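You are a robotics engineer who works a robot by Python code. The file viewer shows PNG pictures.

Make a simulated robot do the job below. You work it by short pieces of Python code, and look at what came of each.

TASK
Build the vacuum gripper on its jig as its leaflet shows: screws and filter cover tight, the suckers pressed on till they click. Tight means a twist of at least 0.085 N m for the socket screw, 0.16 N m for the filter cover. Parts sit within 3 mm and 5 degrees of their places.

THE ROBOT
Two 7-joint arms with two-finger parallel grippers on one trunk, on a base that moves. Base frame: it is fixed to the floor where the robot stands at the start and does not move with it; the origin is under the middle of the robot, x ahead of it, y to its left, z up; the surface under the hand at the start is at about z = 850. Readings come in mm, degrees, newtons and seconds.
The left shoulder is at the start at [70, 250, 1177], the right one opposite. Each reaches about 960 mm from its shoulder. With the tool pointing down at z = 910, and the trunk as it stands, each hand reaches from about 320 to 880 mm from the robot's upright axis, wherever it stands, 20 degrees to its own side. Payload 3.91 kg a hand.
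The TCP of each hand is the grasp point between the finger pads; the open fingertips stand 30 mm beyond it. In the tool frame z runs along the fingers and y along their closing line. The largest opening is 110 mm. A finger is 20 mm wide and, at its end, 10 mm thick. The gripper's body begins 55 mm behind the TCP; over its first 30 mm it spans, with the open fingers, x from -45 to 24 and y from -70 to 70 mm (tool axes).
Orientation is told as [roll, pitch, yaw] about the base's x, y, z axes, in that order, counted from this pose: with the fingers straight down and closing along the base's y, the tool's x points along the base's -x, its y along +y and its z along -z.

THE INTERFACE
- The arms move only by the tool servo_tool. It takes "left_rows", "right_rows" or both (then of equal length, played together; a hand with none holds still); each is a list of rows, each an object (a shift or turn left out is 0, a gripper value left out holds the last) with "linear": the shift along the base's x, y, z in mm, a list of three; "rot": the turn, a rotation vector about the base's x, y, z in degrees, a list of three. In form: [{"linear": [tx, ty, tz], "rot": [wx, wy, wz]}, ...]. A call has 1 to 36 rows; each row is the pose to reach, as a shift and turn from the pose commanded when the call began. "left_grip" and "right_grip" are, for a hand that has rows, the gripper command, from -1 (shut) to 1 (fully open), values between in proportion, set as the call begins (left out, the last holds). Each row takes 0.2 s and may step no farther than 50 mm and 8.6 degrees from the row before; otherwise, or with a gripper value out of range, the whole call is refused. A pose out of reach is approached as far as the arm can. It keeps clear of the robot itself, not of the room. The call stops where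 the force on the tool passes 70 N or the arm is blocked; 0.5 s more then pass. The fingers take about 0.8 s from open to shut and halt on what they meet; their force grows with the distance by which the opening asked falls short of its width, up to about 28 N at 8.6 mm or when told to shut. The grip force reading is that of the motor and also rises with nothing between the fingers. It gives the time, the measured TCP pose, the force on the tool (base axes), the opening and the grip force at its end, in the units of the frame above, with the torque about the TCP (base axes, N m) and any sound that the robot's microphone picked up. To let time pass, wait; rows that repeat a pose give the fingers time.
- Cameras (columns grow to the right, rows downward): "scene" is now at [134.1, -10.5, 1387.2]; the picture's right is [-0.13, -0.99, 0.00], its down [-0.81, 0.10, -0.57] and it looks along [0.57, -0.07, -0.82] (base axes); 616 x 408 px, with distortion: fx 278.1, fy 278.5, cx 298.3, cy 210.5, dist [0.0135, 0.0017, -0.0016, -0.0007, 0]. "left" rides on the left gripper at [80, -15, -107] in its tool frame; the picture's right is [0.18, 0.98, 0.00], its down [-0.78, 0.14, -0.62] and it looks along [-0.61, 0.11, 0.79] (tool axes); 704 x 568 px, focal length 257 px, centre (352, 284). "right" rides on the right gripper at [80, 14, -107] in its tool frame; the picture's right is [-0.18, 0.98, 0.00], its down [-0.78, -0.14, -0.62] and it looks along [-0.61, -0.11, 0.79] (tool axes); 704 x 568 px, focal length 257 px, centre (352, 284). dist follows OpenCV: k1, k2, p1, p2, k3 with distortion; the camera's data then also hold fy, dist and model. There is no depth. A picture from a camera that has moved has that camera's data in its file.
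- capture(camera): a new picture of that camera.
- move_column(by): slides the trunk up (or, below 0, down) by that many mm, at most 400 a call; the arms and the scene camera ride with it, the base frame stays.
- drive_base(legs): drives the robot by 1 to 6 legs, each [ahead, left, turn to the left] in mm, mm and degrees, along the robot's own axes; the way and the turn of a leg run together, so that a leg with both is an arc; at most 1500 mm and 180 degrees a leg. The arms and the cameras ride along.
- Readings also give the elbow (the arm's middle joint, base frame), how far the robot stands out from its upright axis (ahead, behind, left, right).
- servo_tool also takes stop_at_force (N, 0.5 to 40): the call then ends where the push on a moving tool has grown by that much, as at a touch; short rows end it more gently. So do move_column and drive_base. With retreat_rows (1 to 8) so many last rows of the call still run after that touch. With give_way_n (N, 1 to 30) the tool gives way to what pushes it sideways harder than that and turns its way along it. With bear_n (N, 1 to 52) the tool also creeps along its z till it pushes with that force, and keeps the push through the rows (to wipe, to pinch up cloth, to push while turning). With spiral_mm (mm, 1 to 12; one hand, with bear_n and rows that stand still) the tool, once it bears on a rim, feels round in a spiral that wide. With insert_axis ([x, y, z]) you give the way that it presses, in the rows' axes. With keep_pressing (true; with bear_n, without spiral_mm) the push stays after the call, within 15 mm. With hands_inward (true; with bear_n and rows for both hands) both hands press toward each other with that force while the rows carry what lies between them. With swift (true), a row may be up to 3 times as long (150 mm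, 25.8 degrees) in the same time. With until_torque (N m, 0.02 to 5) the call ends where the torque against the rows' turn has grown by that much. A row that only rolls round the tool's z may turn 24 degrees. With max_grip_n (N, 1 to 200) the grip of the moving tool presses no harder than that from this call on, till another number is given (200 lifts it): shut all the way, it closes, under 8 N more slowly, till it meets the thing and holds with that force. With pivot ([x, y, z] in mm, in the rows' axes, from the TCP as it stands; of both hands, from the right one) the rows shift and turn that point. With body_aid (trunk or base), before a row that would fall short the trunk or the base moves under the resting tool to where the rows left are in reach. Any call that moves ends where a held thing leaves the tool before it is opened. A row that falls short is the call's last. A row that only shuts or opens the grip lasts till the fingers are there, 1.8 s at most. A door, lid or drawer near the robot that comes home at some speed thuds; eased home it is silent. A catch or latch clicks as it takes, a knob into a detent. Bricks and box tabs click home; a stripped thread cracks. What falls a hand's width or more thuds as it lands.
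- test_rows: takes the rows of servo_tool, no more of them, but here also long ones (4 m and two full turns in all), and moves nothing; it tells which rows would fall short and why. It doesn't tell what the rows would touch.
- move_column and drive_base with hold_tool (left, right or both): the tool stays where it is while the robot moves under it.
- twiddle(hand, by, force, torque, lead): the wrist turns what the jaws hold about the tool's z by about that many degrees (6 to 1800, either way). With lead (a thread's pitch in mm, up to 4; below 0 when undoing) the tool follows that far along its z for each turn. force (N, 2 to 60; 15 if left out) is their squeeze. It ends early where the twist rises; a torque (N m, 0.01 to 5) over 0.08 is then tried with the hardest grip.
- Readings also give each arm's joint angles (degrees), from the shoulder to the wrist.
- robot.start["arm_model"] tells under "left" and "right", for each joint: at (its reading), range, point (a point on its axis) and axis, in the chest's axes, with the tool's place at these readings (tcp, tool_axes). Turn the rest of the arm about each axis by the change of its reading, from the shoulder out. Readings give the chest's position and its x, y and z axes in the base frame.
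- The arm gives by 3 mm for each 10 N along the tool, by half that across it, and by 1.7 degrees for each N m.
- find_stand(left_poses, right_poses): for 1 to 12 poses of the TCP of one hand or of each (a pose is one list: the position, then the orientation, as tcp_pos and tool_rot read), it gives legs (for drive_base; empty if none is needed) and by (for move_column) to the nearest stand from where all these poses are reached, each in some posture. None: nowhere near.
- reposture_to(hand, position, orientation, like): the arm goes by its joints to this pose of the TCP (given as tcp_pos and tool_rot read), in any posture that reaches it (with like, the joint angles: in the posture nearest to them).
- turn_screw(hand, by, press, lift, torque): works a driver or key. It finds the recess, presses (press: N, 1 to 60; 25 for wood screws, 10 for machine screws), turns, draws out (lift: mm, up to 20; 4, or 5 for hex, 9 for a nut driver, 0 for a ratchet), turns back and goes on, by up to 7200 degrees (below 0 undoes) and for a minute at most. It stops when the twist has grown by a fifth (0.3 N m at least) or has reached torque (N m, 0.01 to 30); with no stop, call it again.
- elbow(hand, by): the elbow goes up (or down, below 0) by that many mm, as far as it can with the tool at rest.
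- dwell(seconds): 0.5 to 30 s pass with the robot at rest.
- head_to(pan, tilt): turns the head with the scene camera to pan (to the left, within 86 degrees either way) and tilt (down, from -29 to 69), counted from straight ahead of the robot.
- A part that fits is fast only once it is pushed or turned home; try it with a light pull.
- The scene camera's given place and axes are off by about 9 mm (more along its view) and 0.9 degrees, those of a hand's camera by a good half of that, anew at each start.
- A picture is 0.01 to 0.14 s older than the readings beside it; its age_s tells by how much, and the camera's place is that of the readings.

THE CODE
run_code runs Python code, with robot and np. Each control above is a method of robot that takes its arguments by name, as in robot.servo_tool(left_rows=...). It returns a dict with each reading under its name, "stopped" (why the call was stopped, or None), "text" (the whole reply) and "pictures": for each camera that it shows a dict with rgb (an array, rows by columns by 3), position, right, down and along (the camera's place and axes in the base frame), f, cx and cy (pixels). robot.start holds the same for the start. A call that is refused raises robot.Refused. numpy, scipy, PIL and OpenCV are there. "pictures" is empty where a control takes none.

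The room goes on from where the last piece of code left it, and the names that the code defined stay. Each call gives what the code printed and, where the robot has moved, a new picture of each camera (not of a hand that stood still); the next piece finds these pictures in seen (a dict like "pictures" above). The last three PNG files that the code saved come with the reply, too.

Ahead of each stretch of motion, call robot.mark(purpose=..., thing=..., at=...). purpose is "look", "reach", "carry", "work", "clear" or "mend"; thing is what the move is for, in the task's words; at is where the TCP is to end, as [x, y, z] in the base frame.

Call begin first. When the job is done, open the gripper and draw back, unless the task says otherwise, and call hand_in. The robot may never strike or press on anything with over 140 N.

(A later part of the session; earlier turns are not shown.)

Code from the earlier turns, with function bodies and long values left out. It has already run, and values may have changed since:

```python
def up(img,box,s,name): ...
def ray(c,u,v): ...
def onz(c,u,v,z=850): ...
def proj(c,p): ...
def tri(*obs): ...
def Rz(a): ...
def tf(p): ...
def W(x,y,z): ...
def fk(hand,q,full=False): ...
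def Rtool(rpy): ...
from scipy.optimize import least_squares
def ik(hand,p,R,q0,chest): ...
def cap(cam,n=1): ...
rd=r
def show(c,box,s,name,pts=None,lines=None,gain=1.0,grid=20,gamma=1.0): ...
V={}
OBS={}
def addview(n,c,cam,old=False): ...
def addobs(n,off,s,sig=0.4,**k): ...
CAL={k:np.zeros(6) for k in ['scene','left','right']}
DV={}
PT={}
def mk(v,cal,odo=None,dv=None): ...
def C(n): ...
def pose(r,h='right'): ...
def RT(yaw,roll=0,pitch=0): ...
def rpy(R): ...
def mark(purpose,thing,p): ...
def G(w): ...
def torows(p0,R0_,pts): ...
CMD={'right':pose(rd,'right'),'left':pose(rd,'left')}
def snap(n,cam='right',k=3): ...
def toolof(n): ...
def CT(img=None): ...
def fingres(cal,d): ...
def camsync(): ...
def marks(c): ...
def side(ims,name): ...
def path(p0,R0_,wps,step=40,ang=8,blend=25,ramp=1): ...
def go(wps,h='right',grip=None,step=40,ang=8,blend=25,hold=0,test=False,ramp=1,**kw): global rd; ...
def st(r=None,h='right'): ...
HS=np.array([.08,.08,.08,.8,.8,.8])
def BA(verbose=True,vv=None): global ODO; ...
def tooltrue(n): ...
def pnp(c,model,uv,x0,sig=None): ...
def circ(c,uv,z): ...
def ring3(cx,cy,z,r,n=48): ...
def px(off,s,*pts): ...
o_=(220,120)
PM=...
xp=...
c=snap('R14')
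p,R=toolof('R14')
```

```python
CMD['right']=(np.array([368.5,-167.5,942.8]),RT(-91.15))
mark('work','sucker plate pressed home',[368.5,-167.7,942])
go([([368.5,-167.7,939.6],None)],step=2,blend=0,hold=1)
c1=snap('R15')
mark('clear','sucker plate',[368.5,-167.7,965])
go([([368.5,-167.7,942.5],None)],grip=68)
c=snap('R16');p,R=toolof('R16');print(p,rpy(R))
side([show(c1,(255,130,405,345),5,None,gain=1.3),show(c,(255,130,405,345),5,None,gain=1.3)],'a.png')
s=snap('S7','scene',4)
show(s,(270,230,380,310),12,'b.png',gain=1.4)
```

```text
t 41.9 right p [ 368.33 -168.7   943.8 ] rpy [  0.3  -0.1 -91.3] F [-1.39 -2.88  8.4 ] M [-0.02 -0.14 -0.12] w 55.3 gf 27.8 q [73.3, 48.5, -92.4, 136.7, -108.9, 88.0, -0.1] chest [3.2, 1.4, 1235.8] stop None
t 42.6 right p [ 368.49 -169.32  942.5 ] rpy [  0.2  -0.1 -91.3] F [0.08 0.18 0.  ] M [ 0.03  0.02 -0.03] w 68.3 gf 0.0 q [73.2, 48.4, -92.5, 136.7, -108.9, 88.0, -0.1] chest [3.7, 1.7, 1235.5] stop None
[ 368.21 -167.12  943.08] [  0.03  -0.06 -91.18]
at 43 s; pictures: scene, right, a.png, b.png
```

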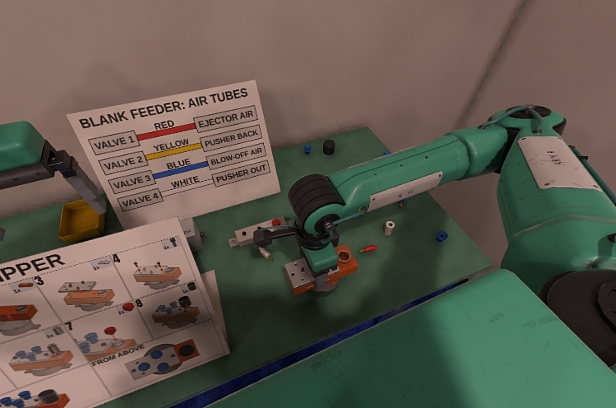

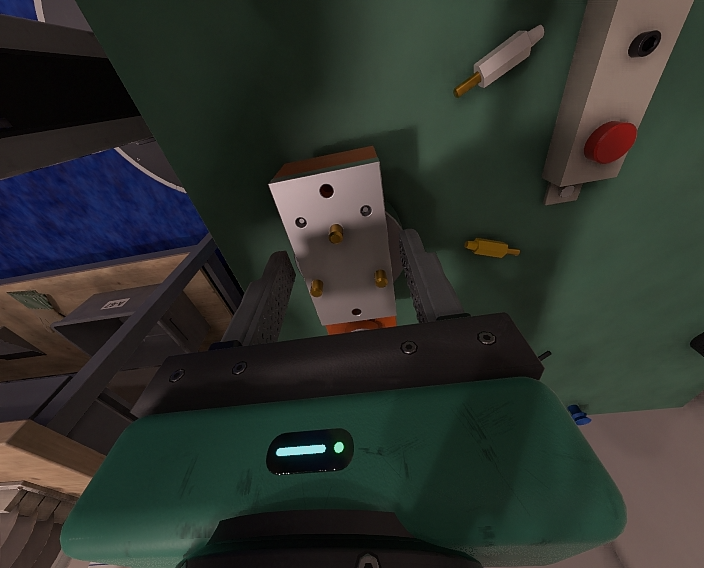

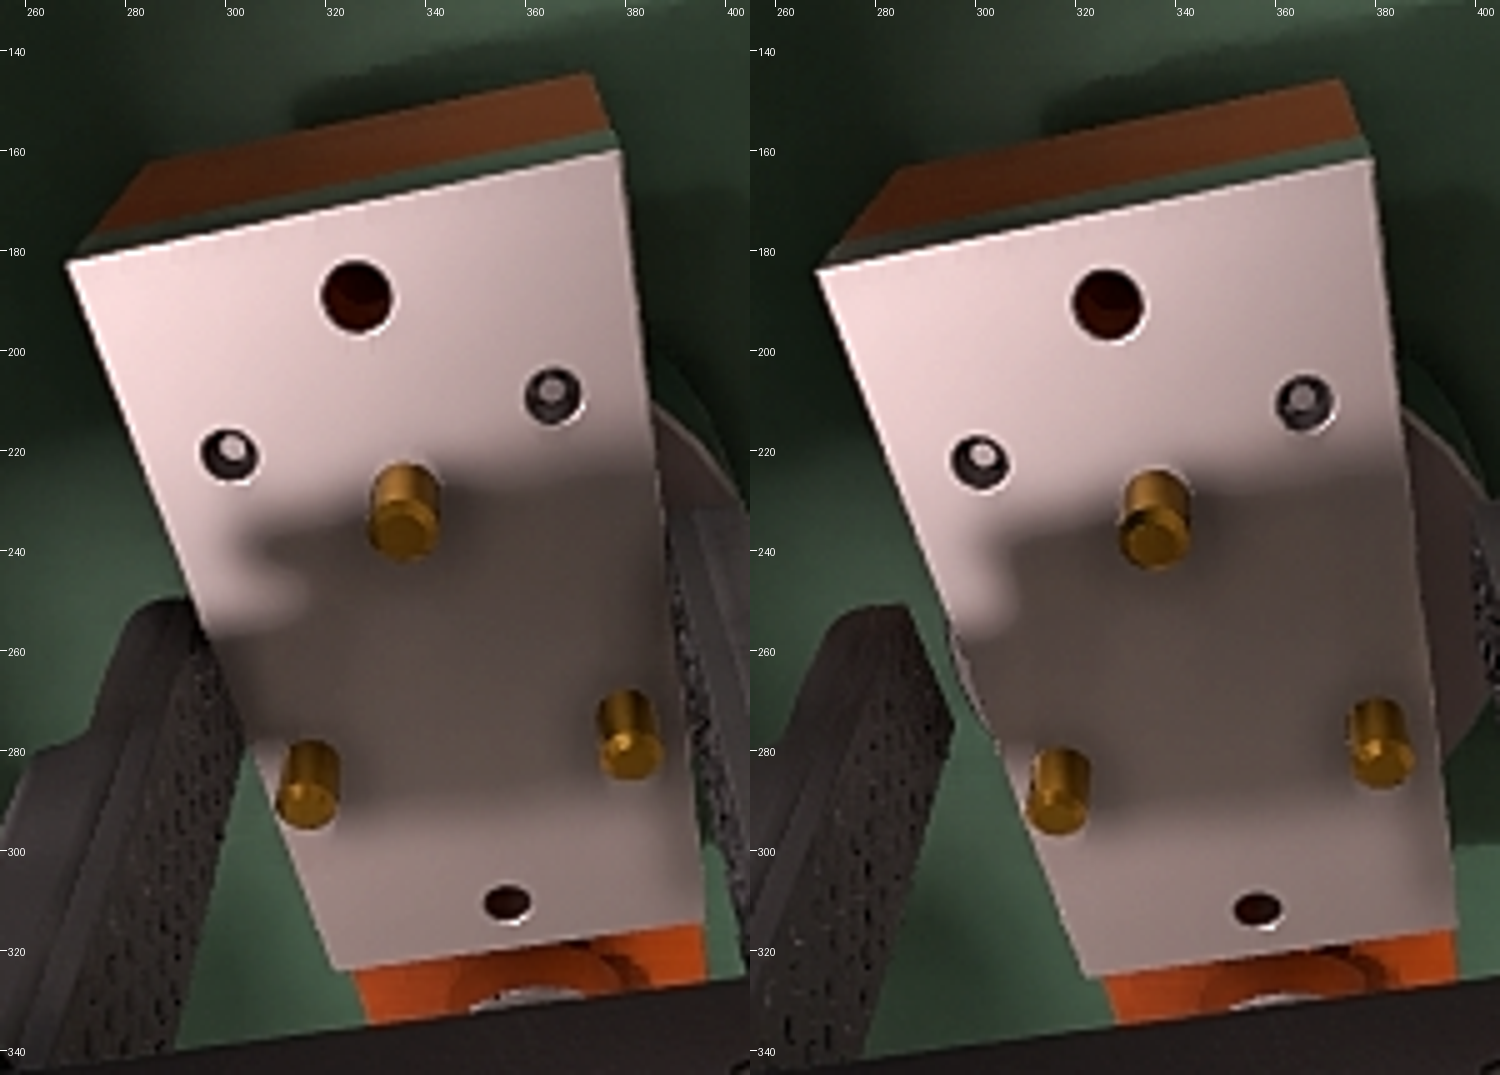

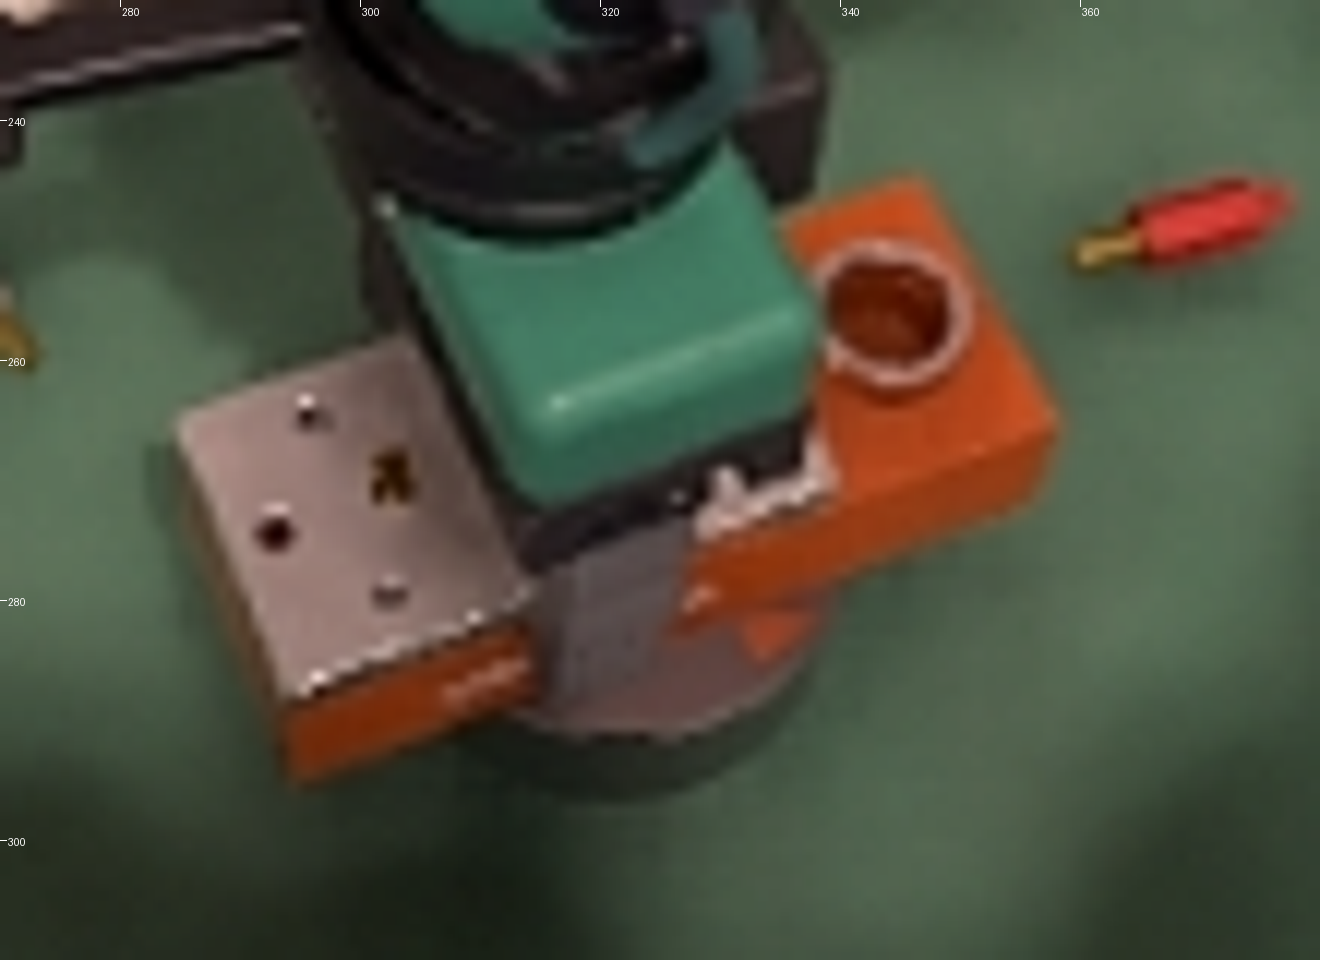

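```python
addobs('R16',(255-150,130),5,sig=.35,qNL=(814,270),qFL=(1374,157),qhL=(1108,305),qhR=(1258,910),qdN=(980,463),qdF=(1305,404),qNR=(1087,976),qFR=(1455,929),jFLb=(1340,78),jNLb=(901,169),q1=(1153,546),qN=(1057,816),qF=(1383,769))
addobs('R16',(0,0),1,sig=.8,htR=(569,190.5))
addobs('R13',(220,120),5,sig=.35,jNL=(270,267),jFL=(780,158),jFLb=(759,105),jNLb=(328,199))
addobs('R13',(560,0),7,sig=.4,scr2t=(548,273),redt=(338,960))
addobs('R13',(0,0),2,sig=.6,htR=(1125,371))
mark('reach','socket screw',[539.5,-101.5,902])
go([([368.5,-167.7,968],None),([420,-148,968],None)],step=35,blend=15) if False else None
go([([369,-167.7,970],None),([430,-144,966],None),([539.5,-101.5,925],RT(-91.2))],step=36,blend=15)
c=snap('R17');p,R=toolof('R17');print(p,rpy(R))
show(c,(250,60,450,330),5,'a.png',gain=1.5,gamma=.8)
show(c,(0,0,704,400),2,'b.png',gain=1.3)
s=snap('S8','scene',4)
show(s,(270,230,380,310),12,'c.png',gain=1.4)
```

```text
t 44.7 right p [ 539.14 -102.45  925.4 ] rpy [  0.2  -0.1 -91.3] F [ 0.07 -0.58 -0.8 ] M [ 0.02 -0.01  0.  ] w 68.3 gf 0.1 q [75.7, 32.4, -89.9, 104.8, -104.0, 85.8, -16.0] chest [3.8, 1.8, 1234.9] stop None
[ 538.66 -101.14  926.12] [  0.2   -0.12 -91.23]
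at 45 s; pictures: scene, right, a.png, b.png, c.png
```

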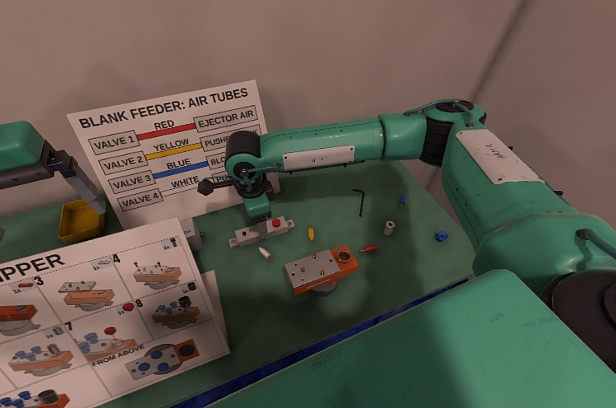

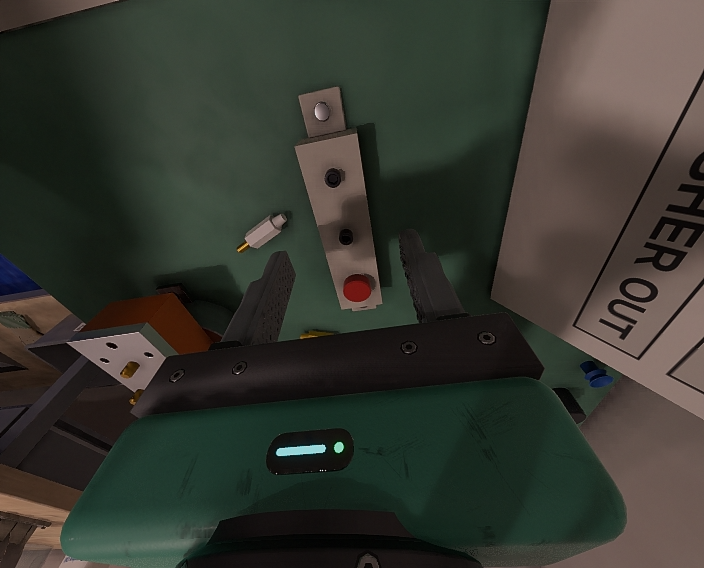

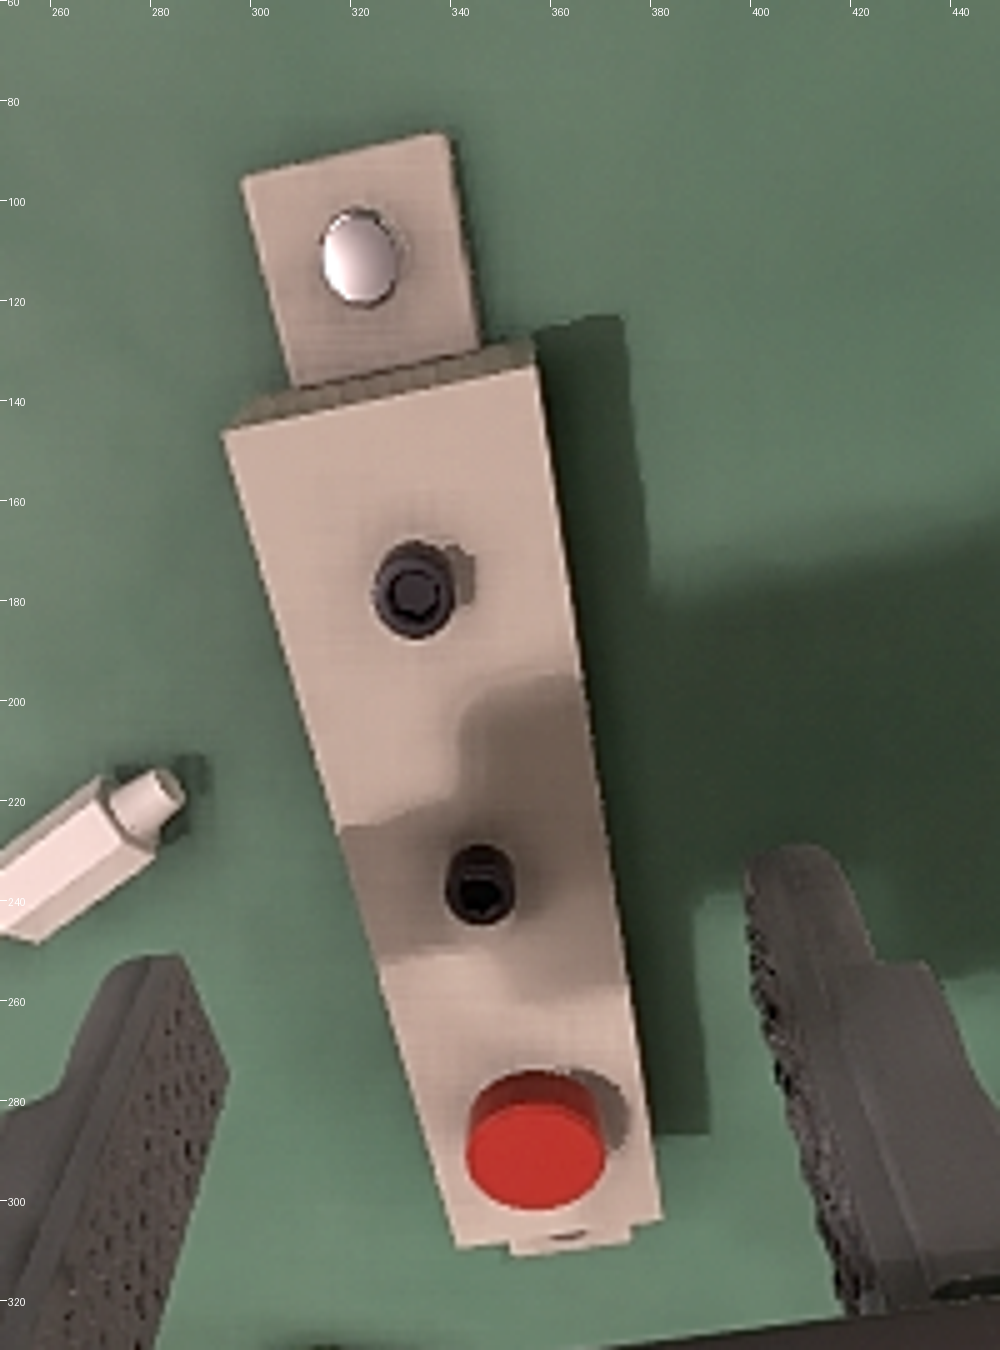

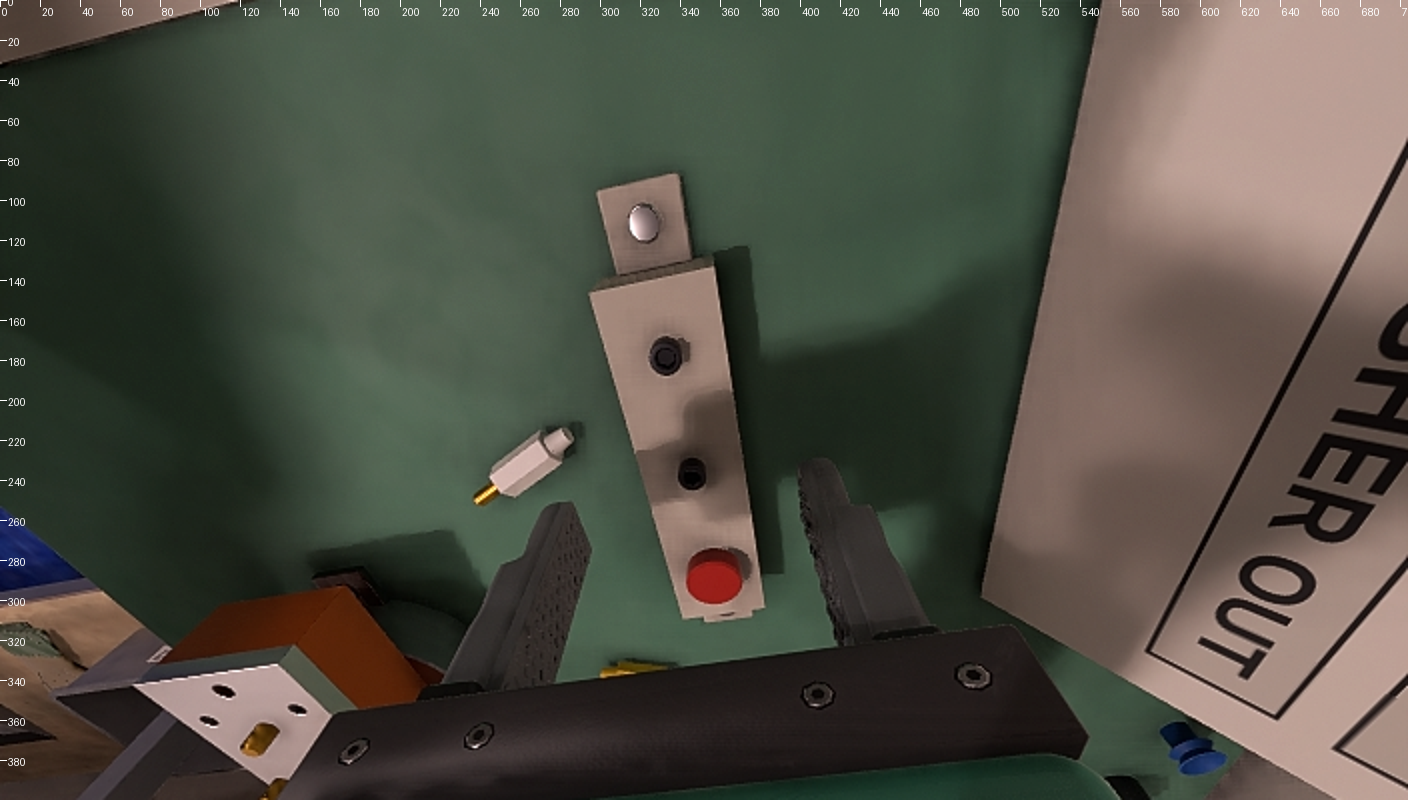

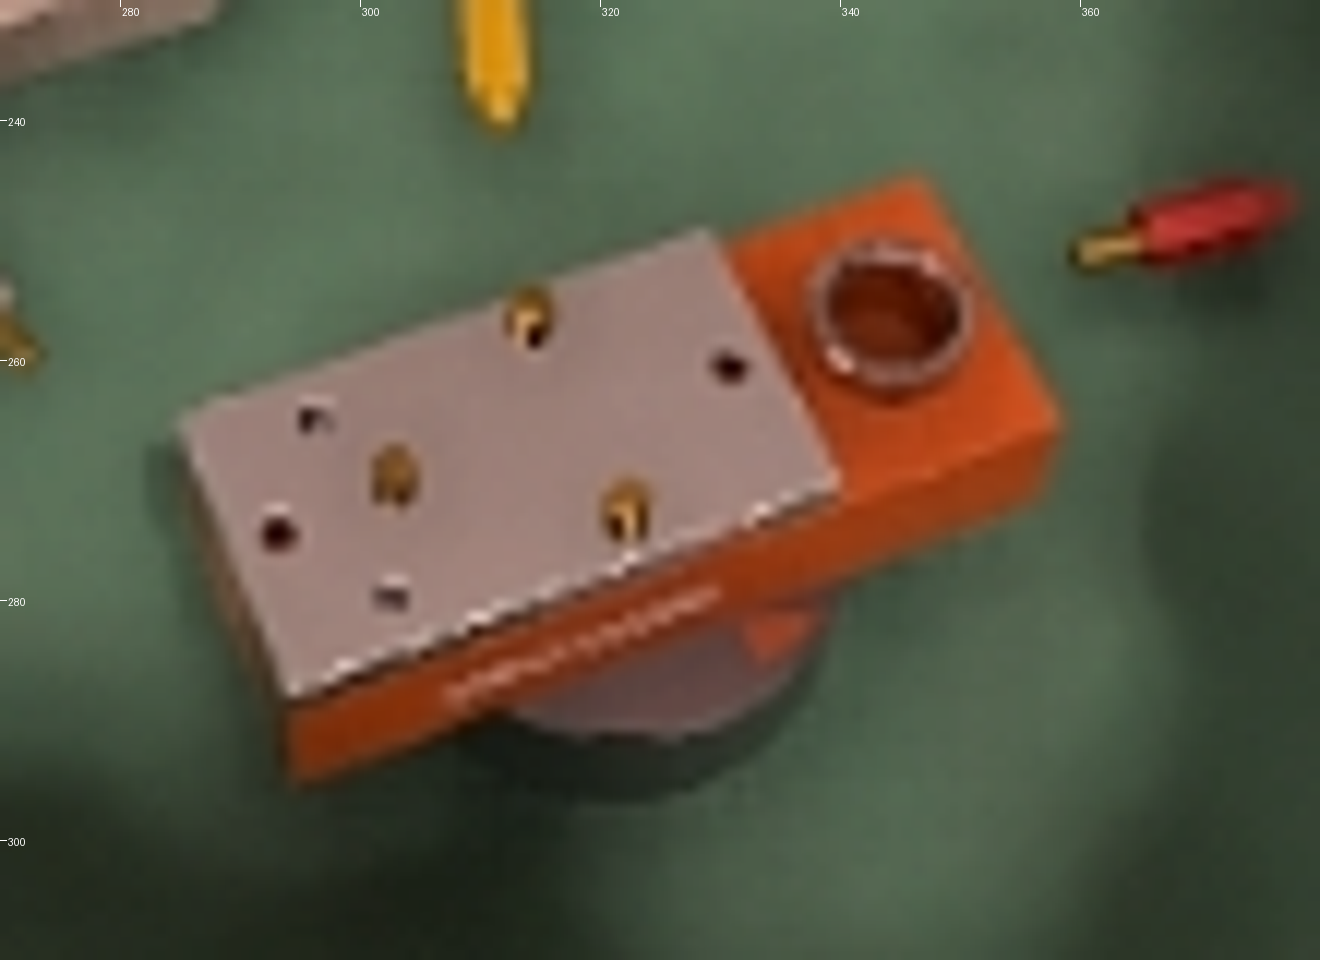

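```python
addobs('R17',(250,60),5,sig=.35,htL=(359,260),scr1t=(413,598),scr2t=(480,896),redt=(536,1157),hNL=(222,433),hFL=(537,365),hNR=(458,1250),hFR=(663,1219))
addobs('R17',(0,0),2,sig=.6,qhL=(224,691),qdN=(209,720),qdF=(297,709),qFL=(279,665),qNL=(131,684),jFLb=(340,586),sign=(982,597))
addobs('R13',(560,0),7,hFR=(350,1193))
addobs('R7',(400,0),4,hNR=(297,449),hFR=(587,389))
addobs('R1',(330,0),6,hNR=(527,997),hFR=(528,1125),hFL=(979,1048),hNL=(996,916))
addobs('S8',(270,230),12,qFL=(177,424),qFR=(708,229),qNR=(843,484),qNL=(287,700),qhL=(279,533),qhR=(730,367),jring=(888,314),t1=(765,668),jFR=(918,176),jNR=(1063,420),q1=(395,463),qF=(529,302),qN=(627,497))
BA([a for n,a in OBS if a[0] in 'hq' or a in('scr2t','redt','jring')],vv=['R13','R16','R17','S8'])
c=C('R17');print(tooltrue('R17')[0],rpy(tooltrue('R17')[1]),tooltrue('R16')[0],tooltrue('R13')[0])
z=PT['scr2t'][2]
print('scr1',onz(c,*px((250,60),5,(413,598))[0],z),'dia',np.linalg.norm(onz(c,*px((250,60),5,(373,603))[0],z)-onz(c,*px((250,60),5,(454,592))[0],z)))
print('red',circ(c,px((250,60),5,(467,1160),(490,1117),(540,1101),(590,1120),(605,1155),(580,1196),(535,1210),(490,1197)),PT['redt'][2]))
```

```text
scene [ 0.65  0.21  0.94  7.45 -4.66 -7.38] +- [0.13 0.11 0.1  1.28 1.47 1.2 ]
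left [-0.69  0.44 -0.01 -0.75  0.96  2.29] +- [0.22 0.16 0.14 1.41 1.56 1.47]
right [-0.19 -0.15  0.49  5.06 -2.71 -2.4 ] +- [0.1  0.09 0.08 0.35 0.39 0.81]
R13 rms 0.23 worst jFL [-0.58  0.13] [-0.01 -0.05  0.12 -0.02 -0.45 -0.29]
R16 rms 0.27 worst htR [-0.94  0.87] [ 0.    0.01 -0.06  0.74  0.18  0.41]
R17 rms 0.28 worst jFLb [0.94 0.57] [-0.    0.01  0.07 -0.03 -0.19 -0.28]
S8 rms 0.17 worst qFL [ 0.03 -0.52] [ 0.02 -0.   -0.    0.03 -0.17 -0.  ]
htL [541.09 -29.21 853.6 ] [0.52 0.56 1.28]
htR [ 538.57 -182.95  854.59] [0.59 0.53 1.09]
jring [ 129.68  -38.35 1456.41] [287.06 248.09 650.01]
qNL [ 341.72 -115.18  919.51] [0.61 0.58 1.08]
qFL [ 397.82 -116.49  919.72] [0.46 0.56 1.04]
qhL [ 369.52 -124.69  919.57] [0.51 0.59 1.06]
qhR [ 367.67 -211.23  920.04] [0.52 1.2  1.47]
qdN [ 351.09 -138.36  919.33] [0.6  0.66 1.12]
qdF [ 387.19 -139.04  919.68] [0.47 0.62 1.05]
qNR [ 340.01 -219.54  919.73] [0.59 1.11 1.34]
qFR [ 394.66 -220.53  920.42] [0.51 1.36 1.56]
q1 [ 369.26 -146.23  931.08] [0.52 0.9  1.63]
qN [ 348.27 -180.62  929.86] [0.58 0.98 1.37]
qF [ 388.71 -180.83  931.  ] [0.48 1.2  1.62]
scr2t [ 539.71 -100.76  877.15] [0.49 0.53 0.98]
redt [ 538.78 -145.3   880.64] [0.51 0.57 1.01]
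hNL [523.2  -40.82 870.56] [0.54 0.57 1.42]
hFL [559.41 -41.36 872.15] [0.54 0.59 1.64]
hNR [ 519.93 -170.49  871.3 ] [0.45 0.53 1.05]
hFR [ 556.2  -171.42  870.91] [0.51 0.54 1.01]
[ 538.71 -101.35  925.85] [  0.2   -0.12 -91.16] [ 368.85 -166.92  943.49] [ 368.85 -168.01  950.9 ]
scr1 [540.65 -61.02 877.15] dia 9.631069138906064
red (array([ 538.72, -145.12,   10.83]), np.float64(0.13416503882018885))
at 45 s; pictures: none, as the robot has not moved
```

```python
for k in [('S6','jring'),('S6','jFR'),('S6','jNR')]: del OBS[k]
for k in ['jring','jFR','jNR']: PT.pop(k,None)
CMD['right']=tooltrue('R17')
mark('reach','socket screw',[539.7,-100.8,902.3])
go([([539.7,-100.8,912],RT(-91.2)),([539.7,-100.8,902.3],None)],step=10,grip=22)
c0=snap('R18')
go([CMD['right']],grip=0)
c1=snap('R19');print(toolof('R19')[0])
side([show(c0,(290,200,400,320),7,None,gain=1.6,gamma=.7,pts=[proj(CT(),[0,0,25.1])]),show(c1,(290,200,400,320),7,None,gain=1.6,gamma=.7,pts=[proj(CT(),[0,0,25.1])])],'a.png')
if 7<rd['right_grip_width']<11:
    mark('carry','socket screw into the plate hole by the filter well',[367.5,-211.2,960])
    go([([539.7,-100.8,932],None),([430,-172,985],None),([367.5,-211.2,980],None)],step=30,ramp=3,blend=12)
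    c=snap('R20');p,R=toolof('R20');print(p,rpy(R))
    show(c,(250,60,450,340),5,'b.png',gain=1.5,gamma=.8,pts=[proj(c,PT[k]) for k in PT if k[0]=='q'])
    s=snap('S9','scene',4)
    show(s,(280,210,380,300),12,'c.png',gain=1.4)
```

```text
t 45.8 right p [ 541.48 -101.63  901.9 ] rpy [  0.1  -0.2 -91.3] F [0.88 1.25 0.6 ] M [-0.01 -0.01 -0.01] w 22.4 gf 0.0 q [73.9, 31.8, -91.0, 103.1, -105.8, 84.1, -16.7] chest [3.9, 1.9, 1234.9] stop None
t 46.3 right p [ 540.45 -101.72  902.4 ] rpy [  0.1   0.2 -91.1] F [-0.58 -0.07 -0.6 ] M [ 0.01 -0.    0.  ] w 8.6 gf 28.1 q [73.8, 32.2, -90.8, 103.4, -105.9, 83.7, -16.7] chest [3.9, 1.9, 1234.9] stop None
[ 541.19 -100.86  903.54]
t 49.7 right p [ 369.33 -211.94  980.3 ] rpy [  0.2   0.3 -91.1] F [-0.79 -0.3  -0.2 ] M [ 0.01 -0.02  0.04] w 8.6 gf 28.1 q [76.5, 57.3, -88.6, 139.6, -102.6, 88.8, -6.6] chest [4.0, 0.9, 1234.5] stop None
[ 369.93 -210.05  979.49] [  0.18   0.33 -91.2 ]
at 50 s; pictures: scene, right, a.png, b.png, c.png
```

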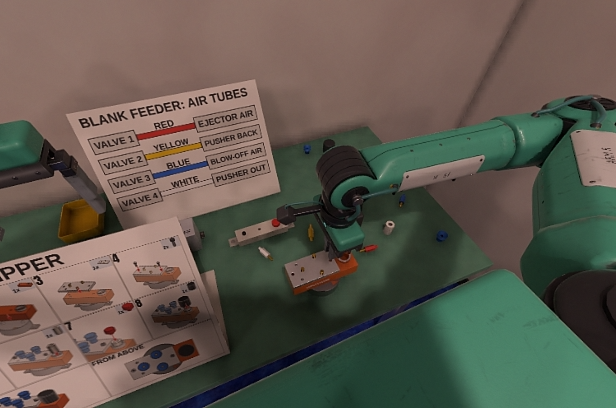

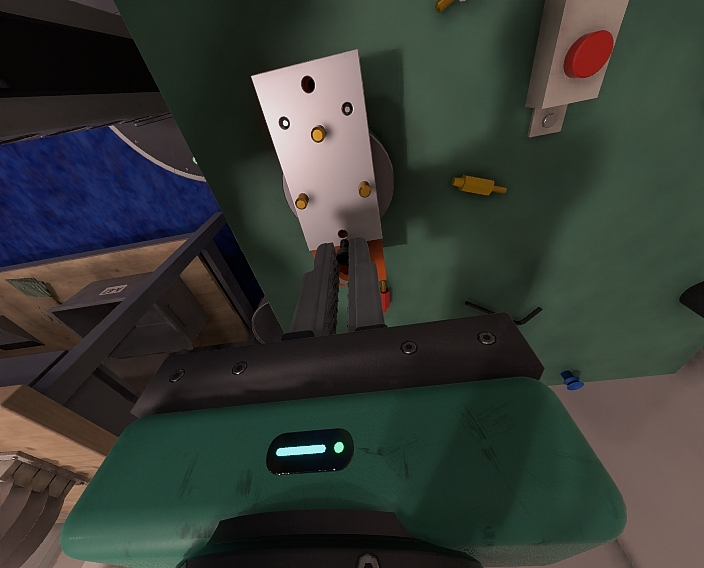

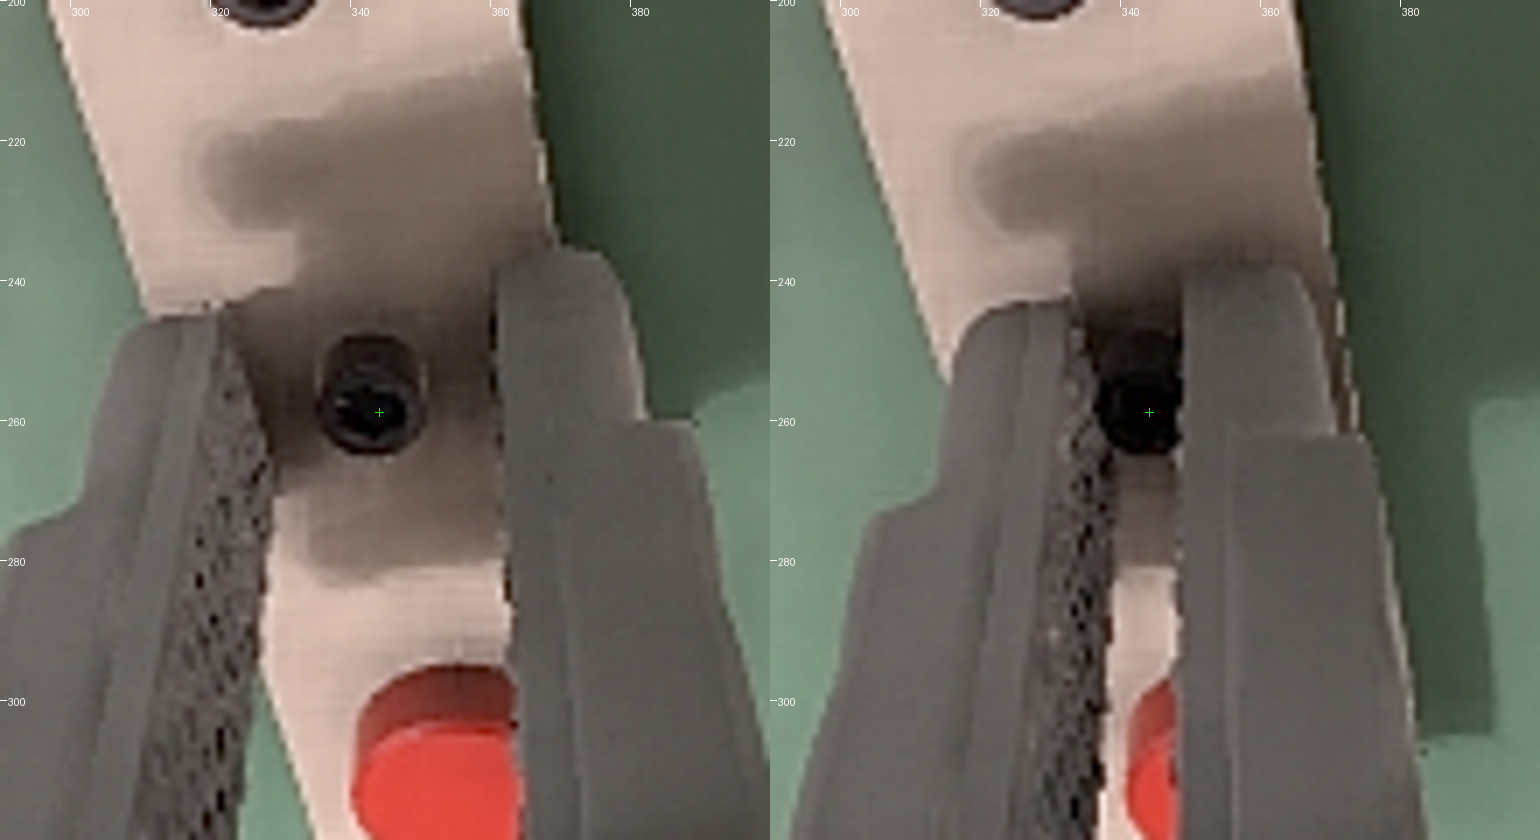

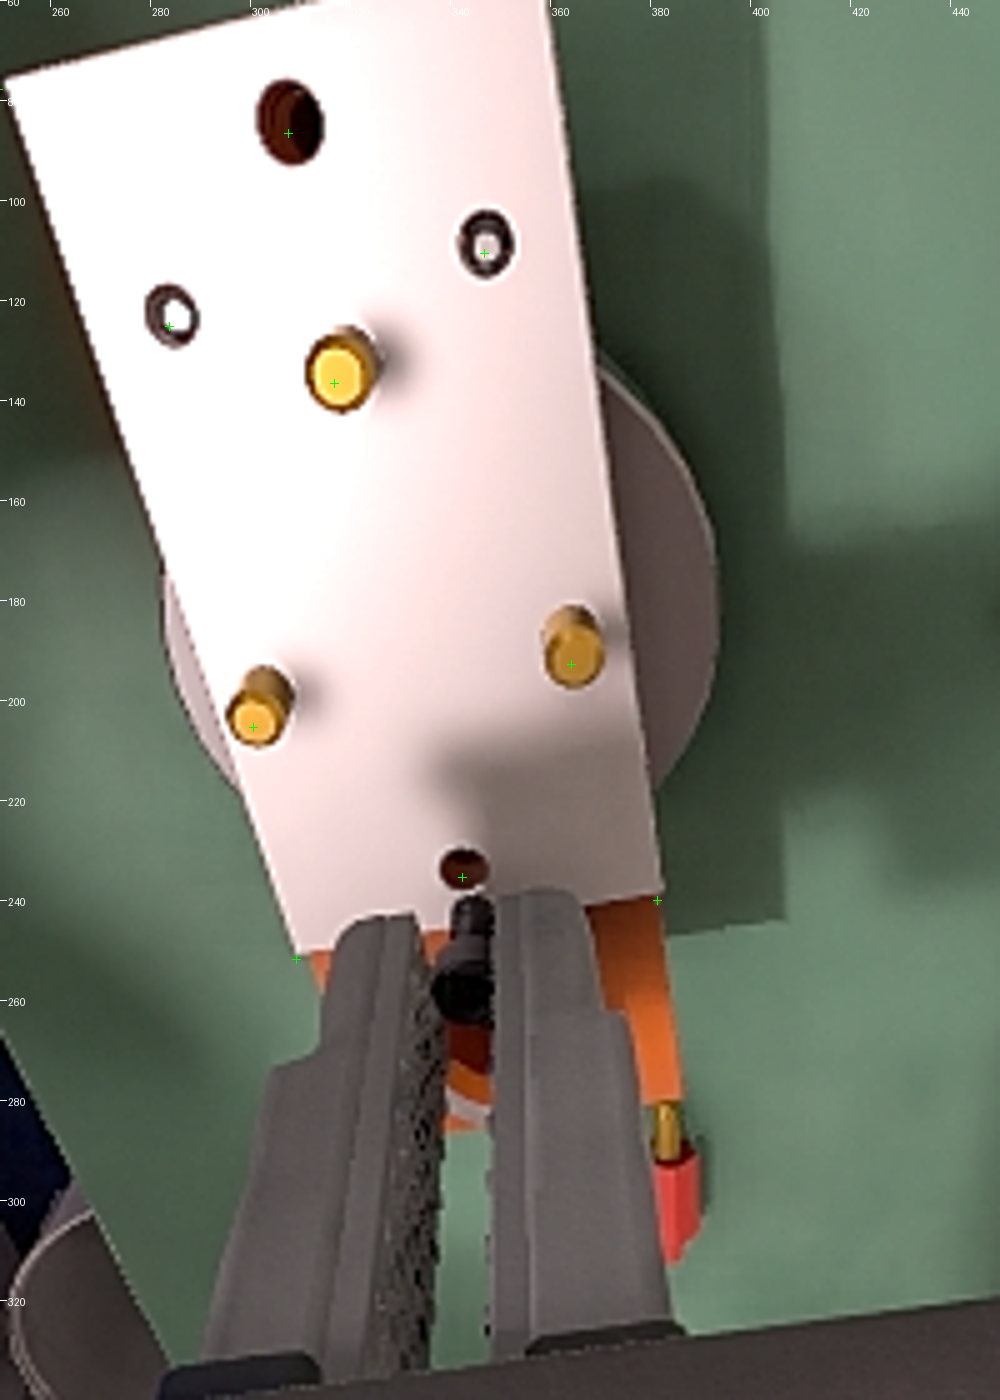

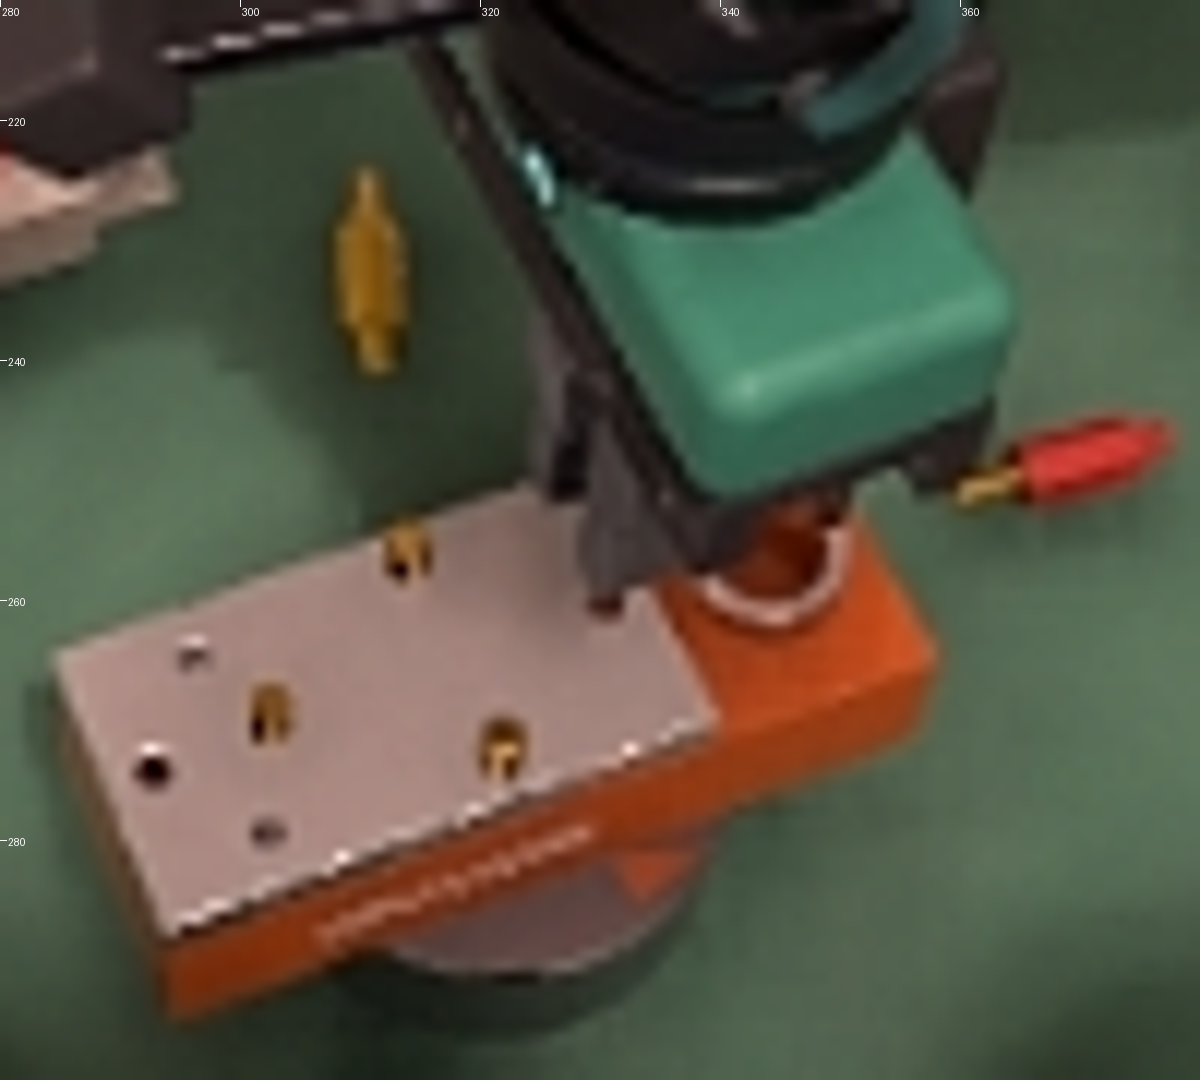

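```python
def loc(n):
    ob=[(PT[a],o) for (m,a),o in OBS.items() if m==n and a in PT]
    P_=np.array([p for p,o in ob]);uv=np.array([o for p,o in ob])
    def f(d): return np.r_[((proj(mk(V[n],CAL[V[n]['cam']],None,d),P_)-uv[:,:2])/uv[:,2:]).ravel(),d/HS]
    s=least_squares(f,np.zeros(6),loss='soft_l1',f_scale=1.5);DV[n]=s.x
    p,R=tooltrue(n);print(n,'rms px %.2f'%np.sqrt(((proj(C(n),P_)-uv[:,:2])**2).mean()),'dv',s.x,'tool',p,rpy(R),'cmd',CMD['right'][0],rpy(CMD['right'][1]));return p,R
addobs('R20',(250,60),5,sig=.35,qNL=(4,77),qhL=(291,123),qhR=(463,868),qdN=(172,316),qdF=(486,244),qNR=(297,955),qFR=(664,892),q1=(337,377),qN=(256,723),qF=(574,661))
addobs('R20',(0,0),1,sig=.8,htR=(548.5,121),kL=(466,302),kS=(540,308.5))
BA([a for n,a in OBS if a[0] in 'q'],vv=['R13','R16','R17','R20','S8'])
p,R=loc('R20');c=C('R20')
print('hole in tool',R.T@(PT['qhR']-p))
ct=CT(c)
ls=[proj(ct,ring3(0.2,0,25.1,5)),proj(ct,ring3(0.2,0,31.1,5)),proj(ct,ring3(0.2,0,45.1,3))]
side([show(ct,(320,222,370,275),14,None,gain=2,gamma=.6,lines=ls),show(ct,(320,222,370,275),14,None,gain=2,gamma=.6)],'a.png')
```

```text
scene [ 0.66  0.2   0.96  7.52 -4.68 -7.46] +- [0.13 0.11 0.1  1.27 1.46 1.2 ]
left [-0.69  0.45  0.01 -0.77  1.04  2.33] +- [0.22 0.16 0.14 1.41 1.56 1.47]
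right [-0.22 -0.14  0.5   5.01 -2.8  -2.51] +- [0.09 0.09 0.08 0.35 0.39 0.81]
R13 rms 0.24 worst jFL [-0.62  0.14] [-0.01 -0.05  0.1   0.07 -0.42 -0.43]
R16 rms 0.38 worst htR [-1.5   0.99] [-0.01  0.02 -0.06  1.02  0.32  0.39]
R17 rms 0.29 worst jFLb [0.92 0.59] [ 0.    0.02  0.07 -0.05 -0.18 -0.22]
R20 rms 0.45 worst htR [1.68 0.02] [-0.04 -0.05  0.01 -0.25 -0.39  1.1 ]
S8 rms 0.23 worst qFL [-0.09 -0.59] [ 0.01 -0.01 -0.02  0.02 -0.03 -0.02]
qNL [ 342.26 -114.85  919.99] [0.53 0.54 1.04]
qFL [ 398.06 -116.25  920.05] [0.43 0.53 1.02]
qhL [ 369.83 -124.41  919.92] [0.45 0.53 1.01]
qhR [ 367.95 -210.79  920.36] [0.45 0.9  1.31]
qdN [ 351.5  -138.    919.78] [0.5  0.56 1.05]
qdF [ 387.43 -138.74  920.03] [0.42 0.55 1.01]
qNR [ 340.   -219.94  919.39] [0.53 0.91 1.28]
qFR [ 395.33 -220.72  920.17] [0.5  0.97 1.36]
q1 [ 369.4  -146.33  930.63] [0.44 0.59 1.13]
qN [ 348.19 -181.17  929.14] [0.5  0.73 1.2 ]
qF [ 388.97 -181.68  929.86] [0.41 0.74 1.23]
R20 rms px 0.45 dv [-0.04 -0.05  0.01 -0.25 -0.39  1.1 ] tool [ 369.78 -210.51  980.63] [  0.22   0.3  -91.19] cmd [ 367.5 -211.2  980. ] [  0.    0.  -91.2]
hole in tool [-0.63 -2.06 60.27]
at 50 s; pictures: a.png
```

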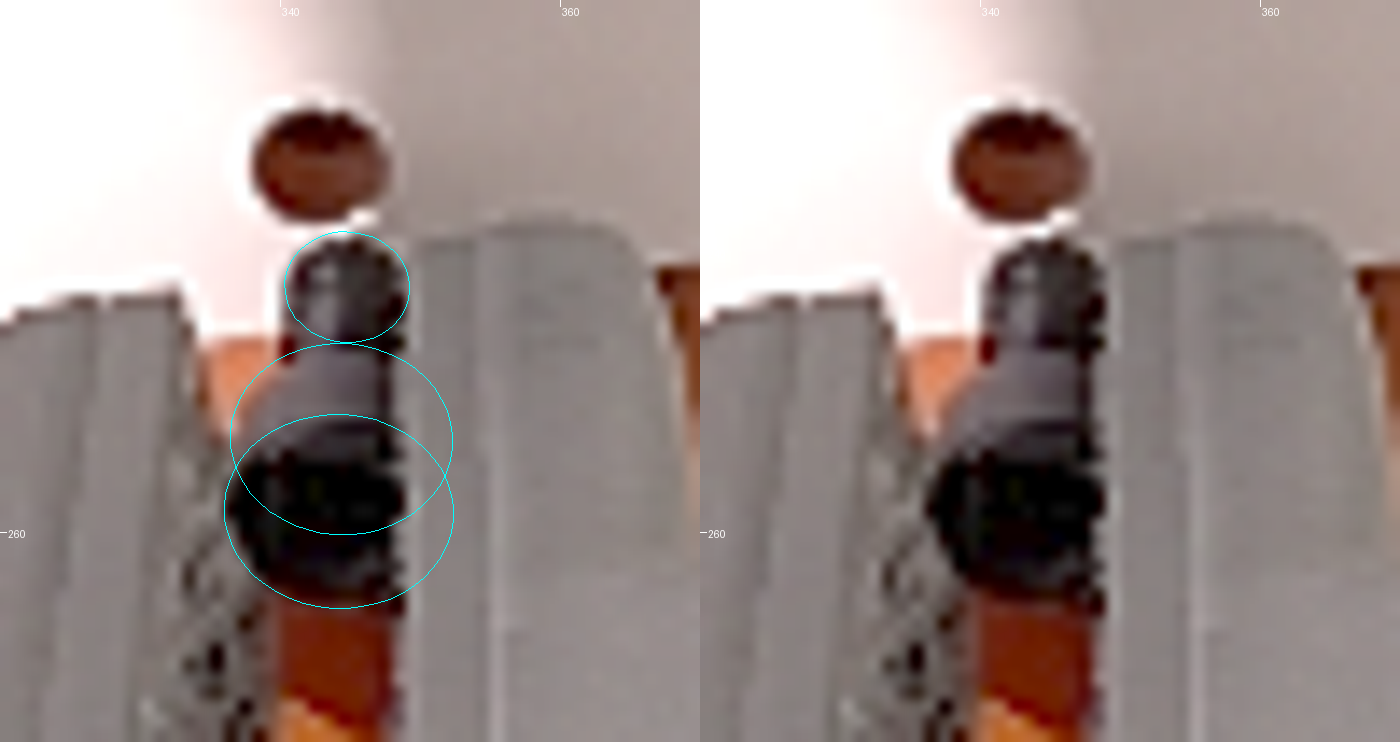

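```python
def blob(c,p,r,dark=True):
    # centre of a round hole near the projected point p (radius r mm), in pixels
    g=c['rgb'].astype(float).mean(2);q=proj(c,p);rr=np.abs(proj(c,ring3(*p,r))-q).max(0)
    for it in range(4):
        x0,x1,y0,y1=int(q[0]-rr[0]-4),int(q[0]+rr[0]+5),int(q[1]-rr[1]-4),int(q[1]+rr[1]+5)
        if x0<0 or y0<0 or x1>=g.shape[1] or y1>=g.shape[0]: return None
        w=g[y0:y1,x0:x1];bg=np.median(np.r_[w[0],w[-1],w[:,0],w[:,-1]]);lo=np.percentile(w,10)
        m=np.clip((bg*0.75+lo*.25-w)/((bg-lo)*.5+1e-6),0,1)
        from scipy import ndimage as ni
        lab,k=ni.label(m>.3)
        if k==0: return None
        big=lab==(1+np.argmax(ni.sum(m,lab,range(1,k+1))));fill=ni.binary_fill_holes(big)
        m=np.where(ni.binary_erosion(fill),1,m*ni.binary_dilation(fill))
        yy,xx=np.mgrid[y0:y1,x0:x1]+.5;q=np.array([(m*xx).sum(),(m*yy).sum()])/m.sum()
    return q
def autoloc(n,keys=('qhL','qdN','qdF')):
    c=snap(n)
    for k in keys:
        q=blob(c,PT[k],3.3 if k[1]=='h' else 2.8)
        if q is not None: OBS[(n,k)]=(q[0],q[1],.35)
    return loc(n)
print([blob(c,PT[k],3)-OBS[('R20',k)][:2] for k in('qhL','qdN','qdF')])
CMD['right']=tooltrue('R20')
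HR=np.array([367.9,-210.9])
go([([HR[0],HR[1]-0.2,972],RT(-91.2)),([HR[0],HR[1]-0.2,967],None)],step=5,blend=3)
p,R=autoloc('R21');c=C('R21');print('hole in tool',R.T@(np.r_[HR,920]-p))
ct=CT(c)
side([show(ct,(320,222,370,275),14,None,gain=2,gamma=.6,lines=ls+[proj(c,ring3(*HR,920,3.3))]),show(ct,(320,222,370,275),14,None,gain=2,gamma=.6)],'a.png')
```

```text
[array([-0.16, -0.08]), array([-0.03, -0.04]), array([ 0.07, -0.05])]
t 50.8 right p [ 367.64 -212.29  965.3 ] rpy [ -0.1  -0.2 -91.2] F [ 0.11 -1.47  0.1 ] M [ 0.01 -0.01 -0.02] w 8.6 gf 28.0 q [75.0, 56.9, -89.7, 139.2, -104.8, 88.4, -6.4] chest [4.0, 0.9, 1234.5] stop None
R21 rms px 0.05 dv [-0.02 -0.02 -0.    1.08 -0.73 -0.09] tool [ 367.99 -210.56  966.97] [ -0.07  -0.24 -91.08] cmd [ 367.9 -211.1  967. ] [  0.    0.  -91.2]
hole in tool [-0.14 -0.03 46.97]
at 51 s; pictures: scene, right, a.png
```

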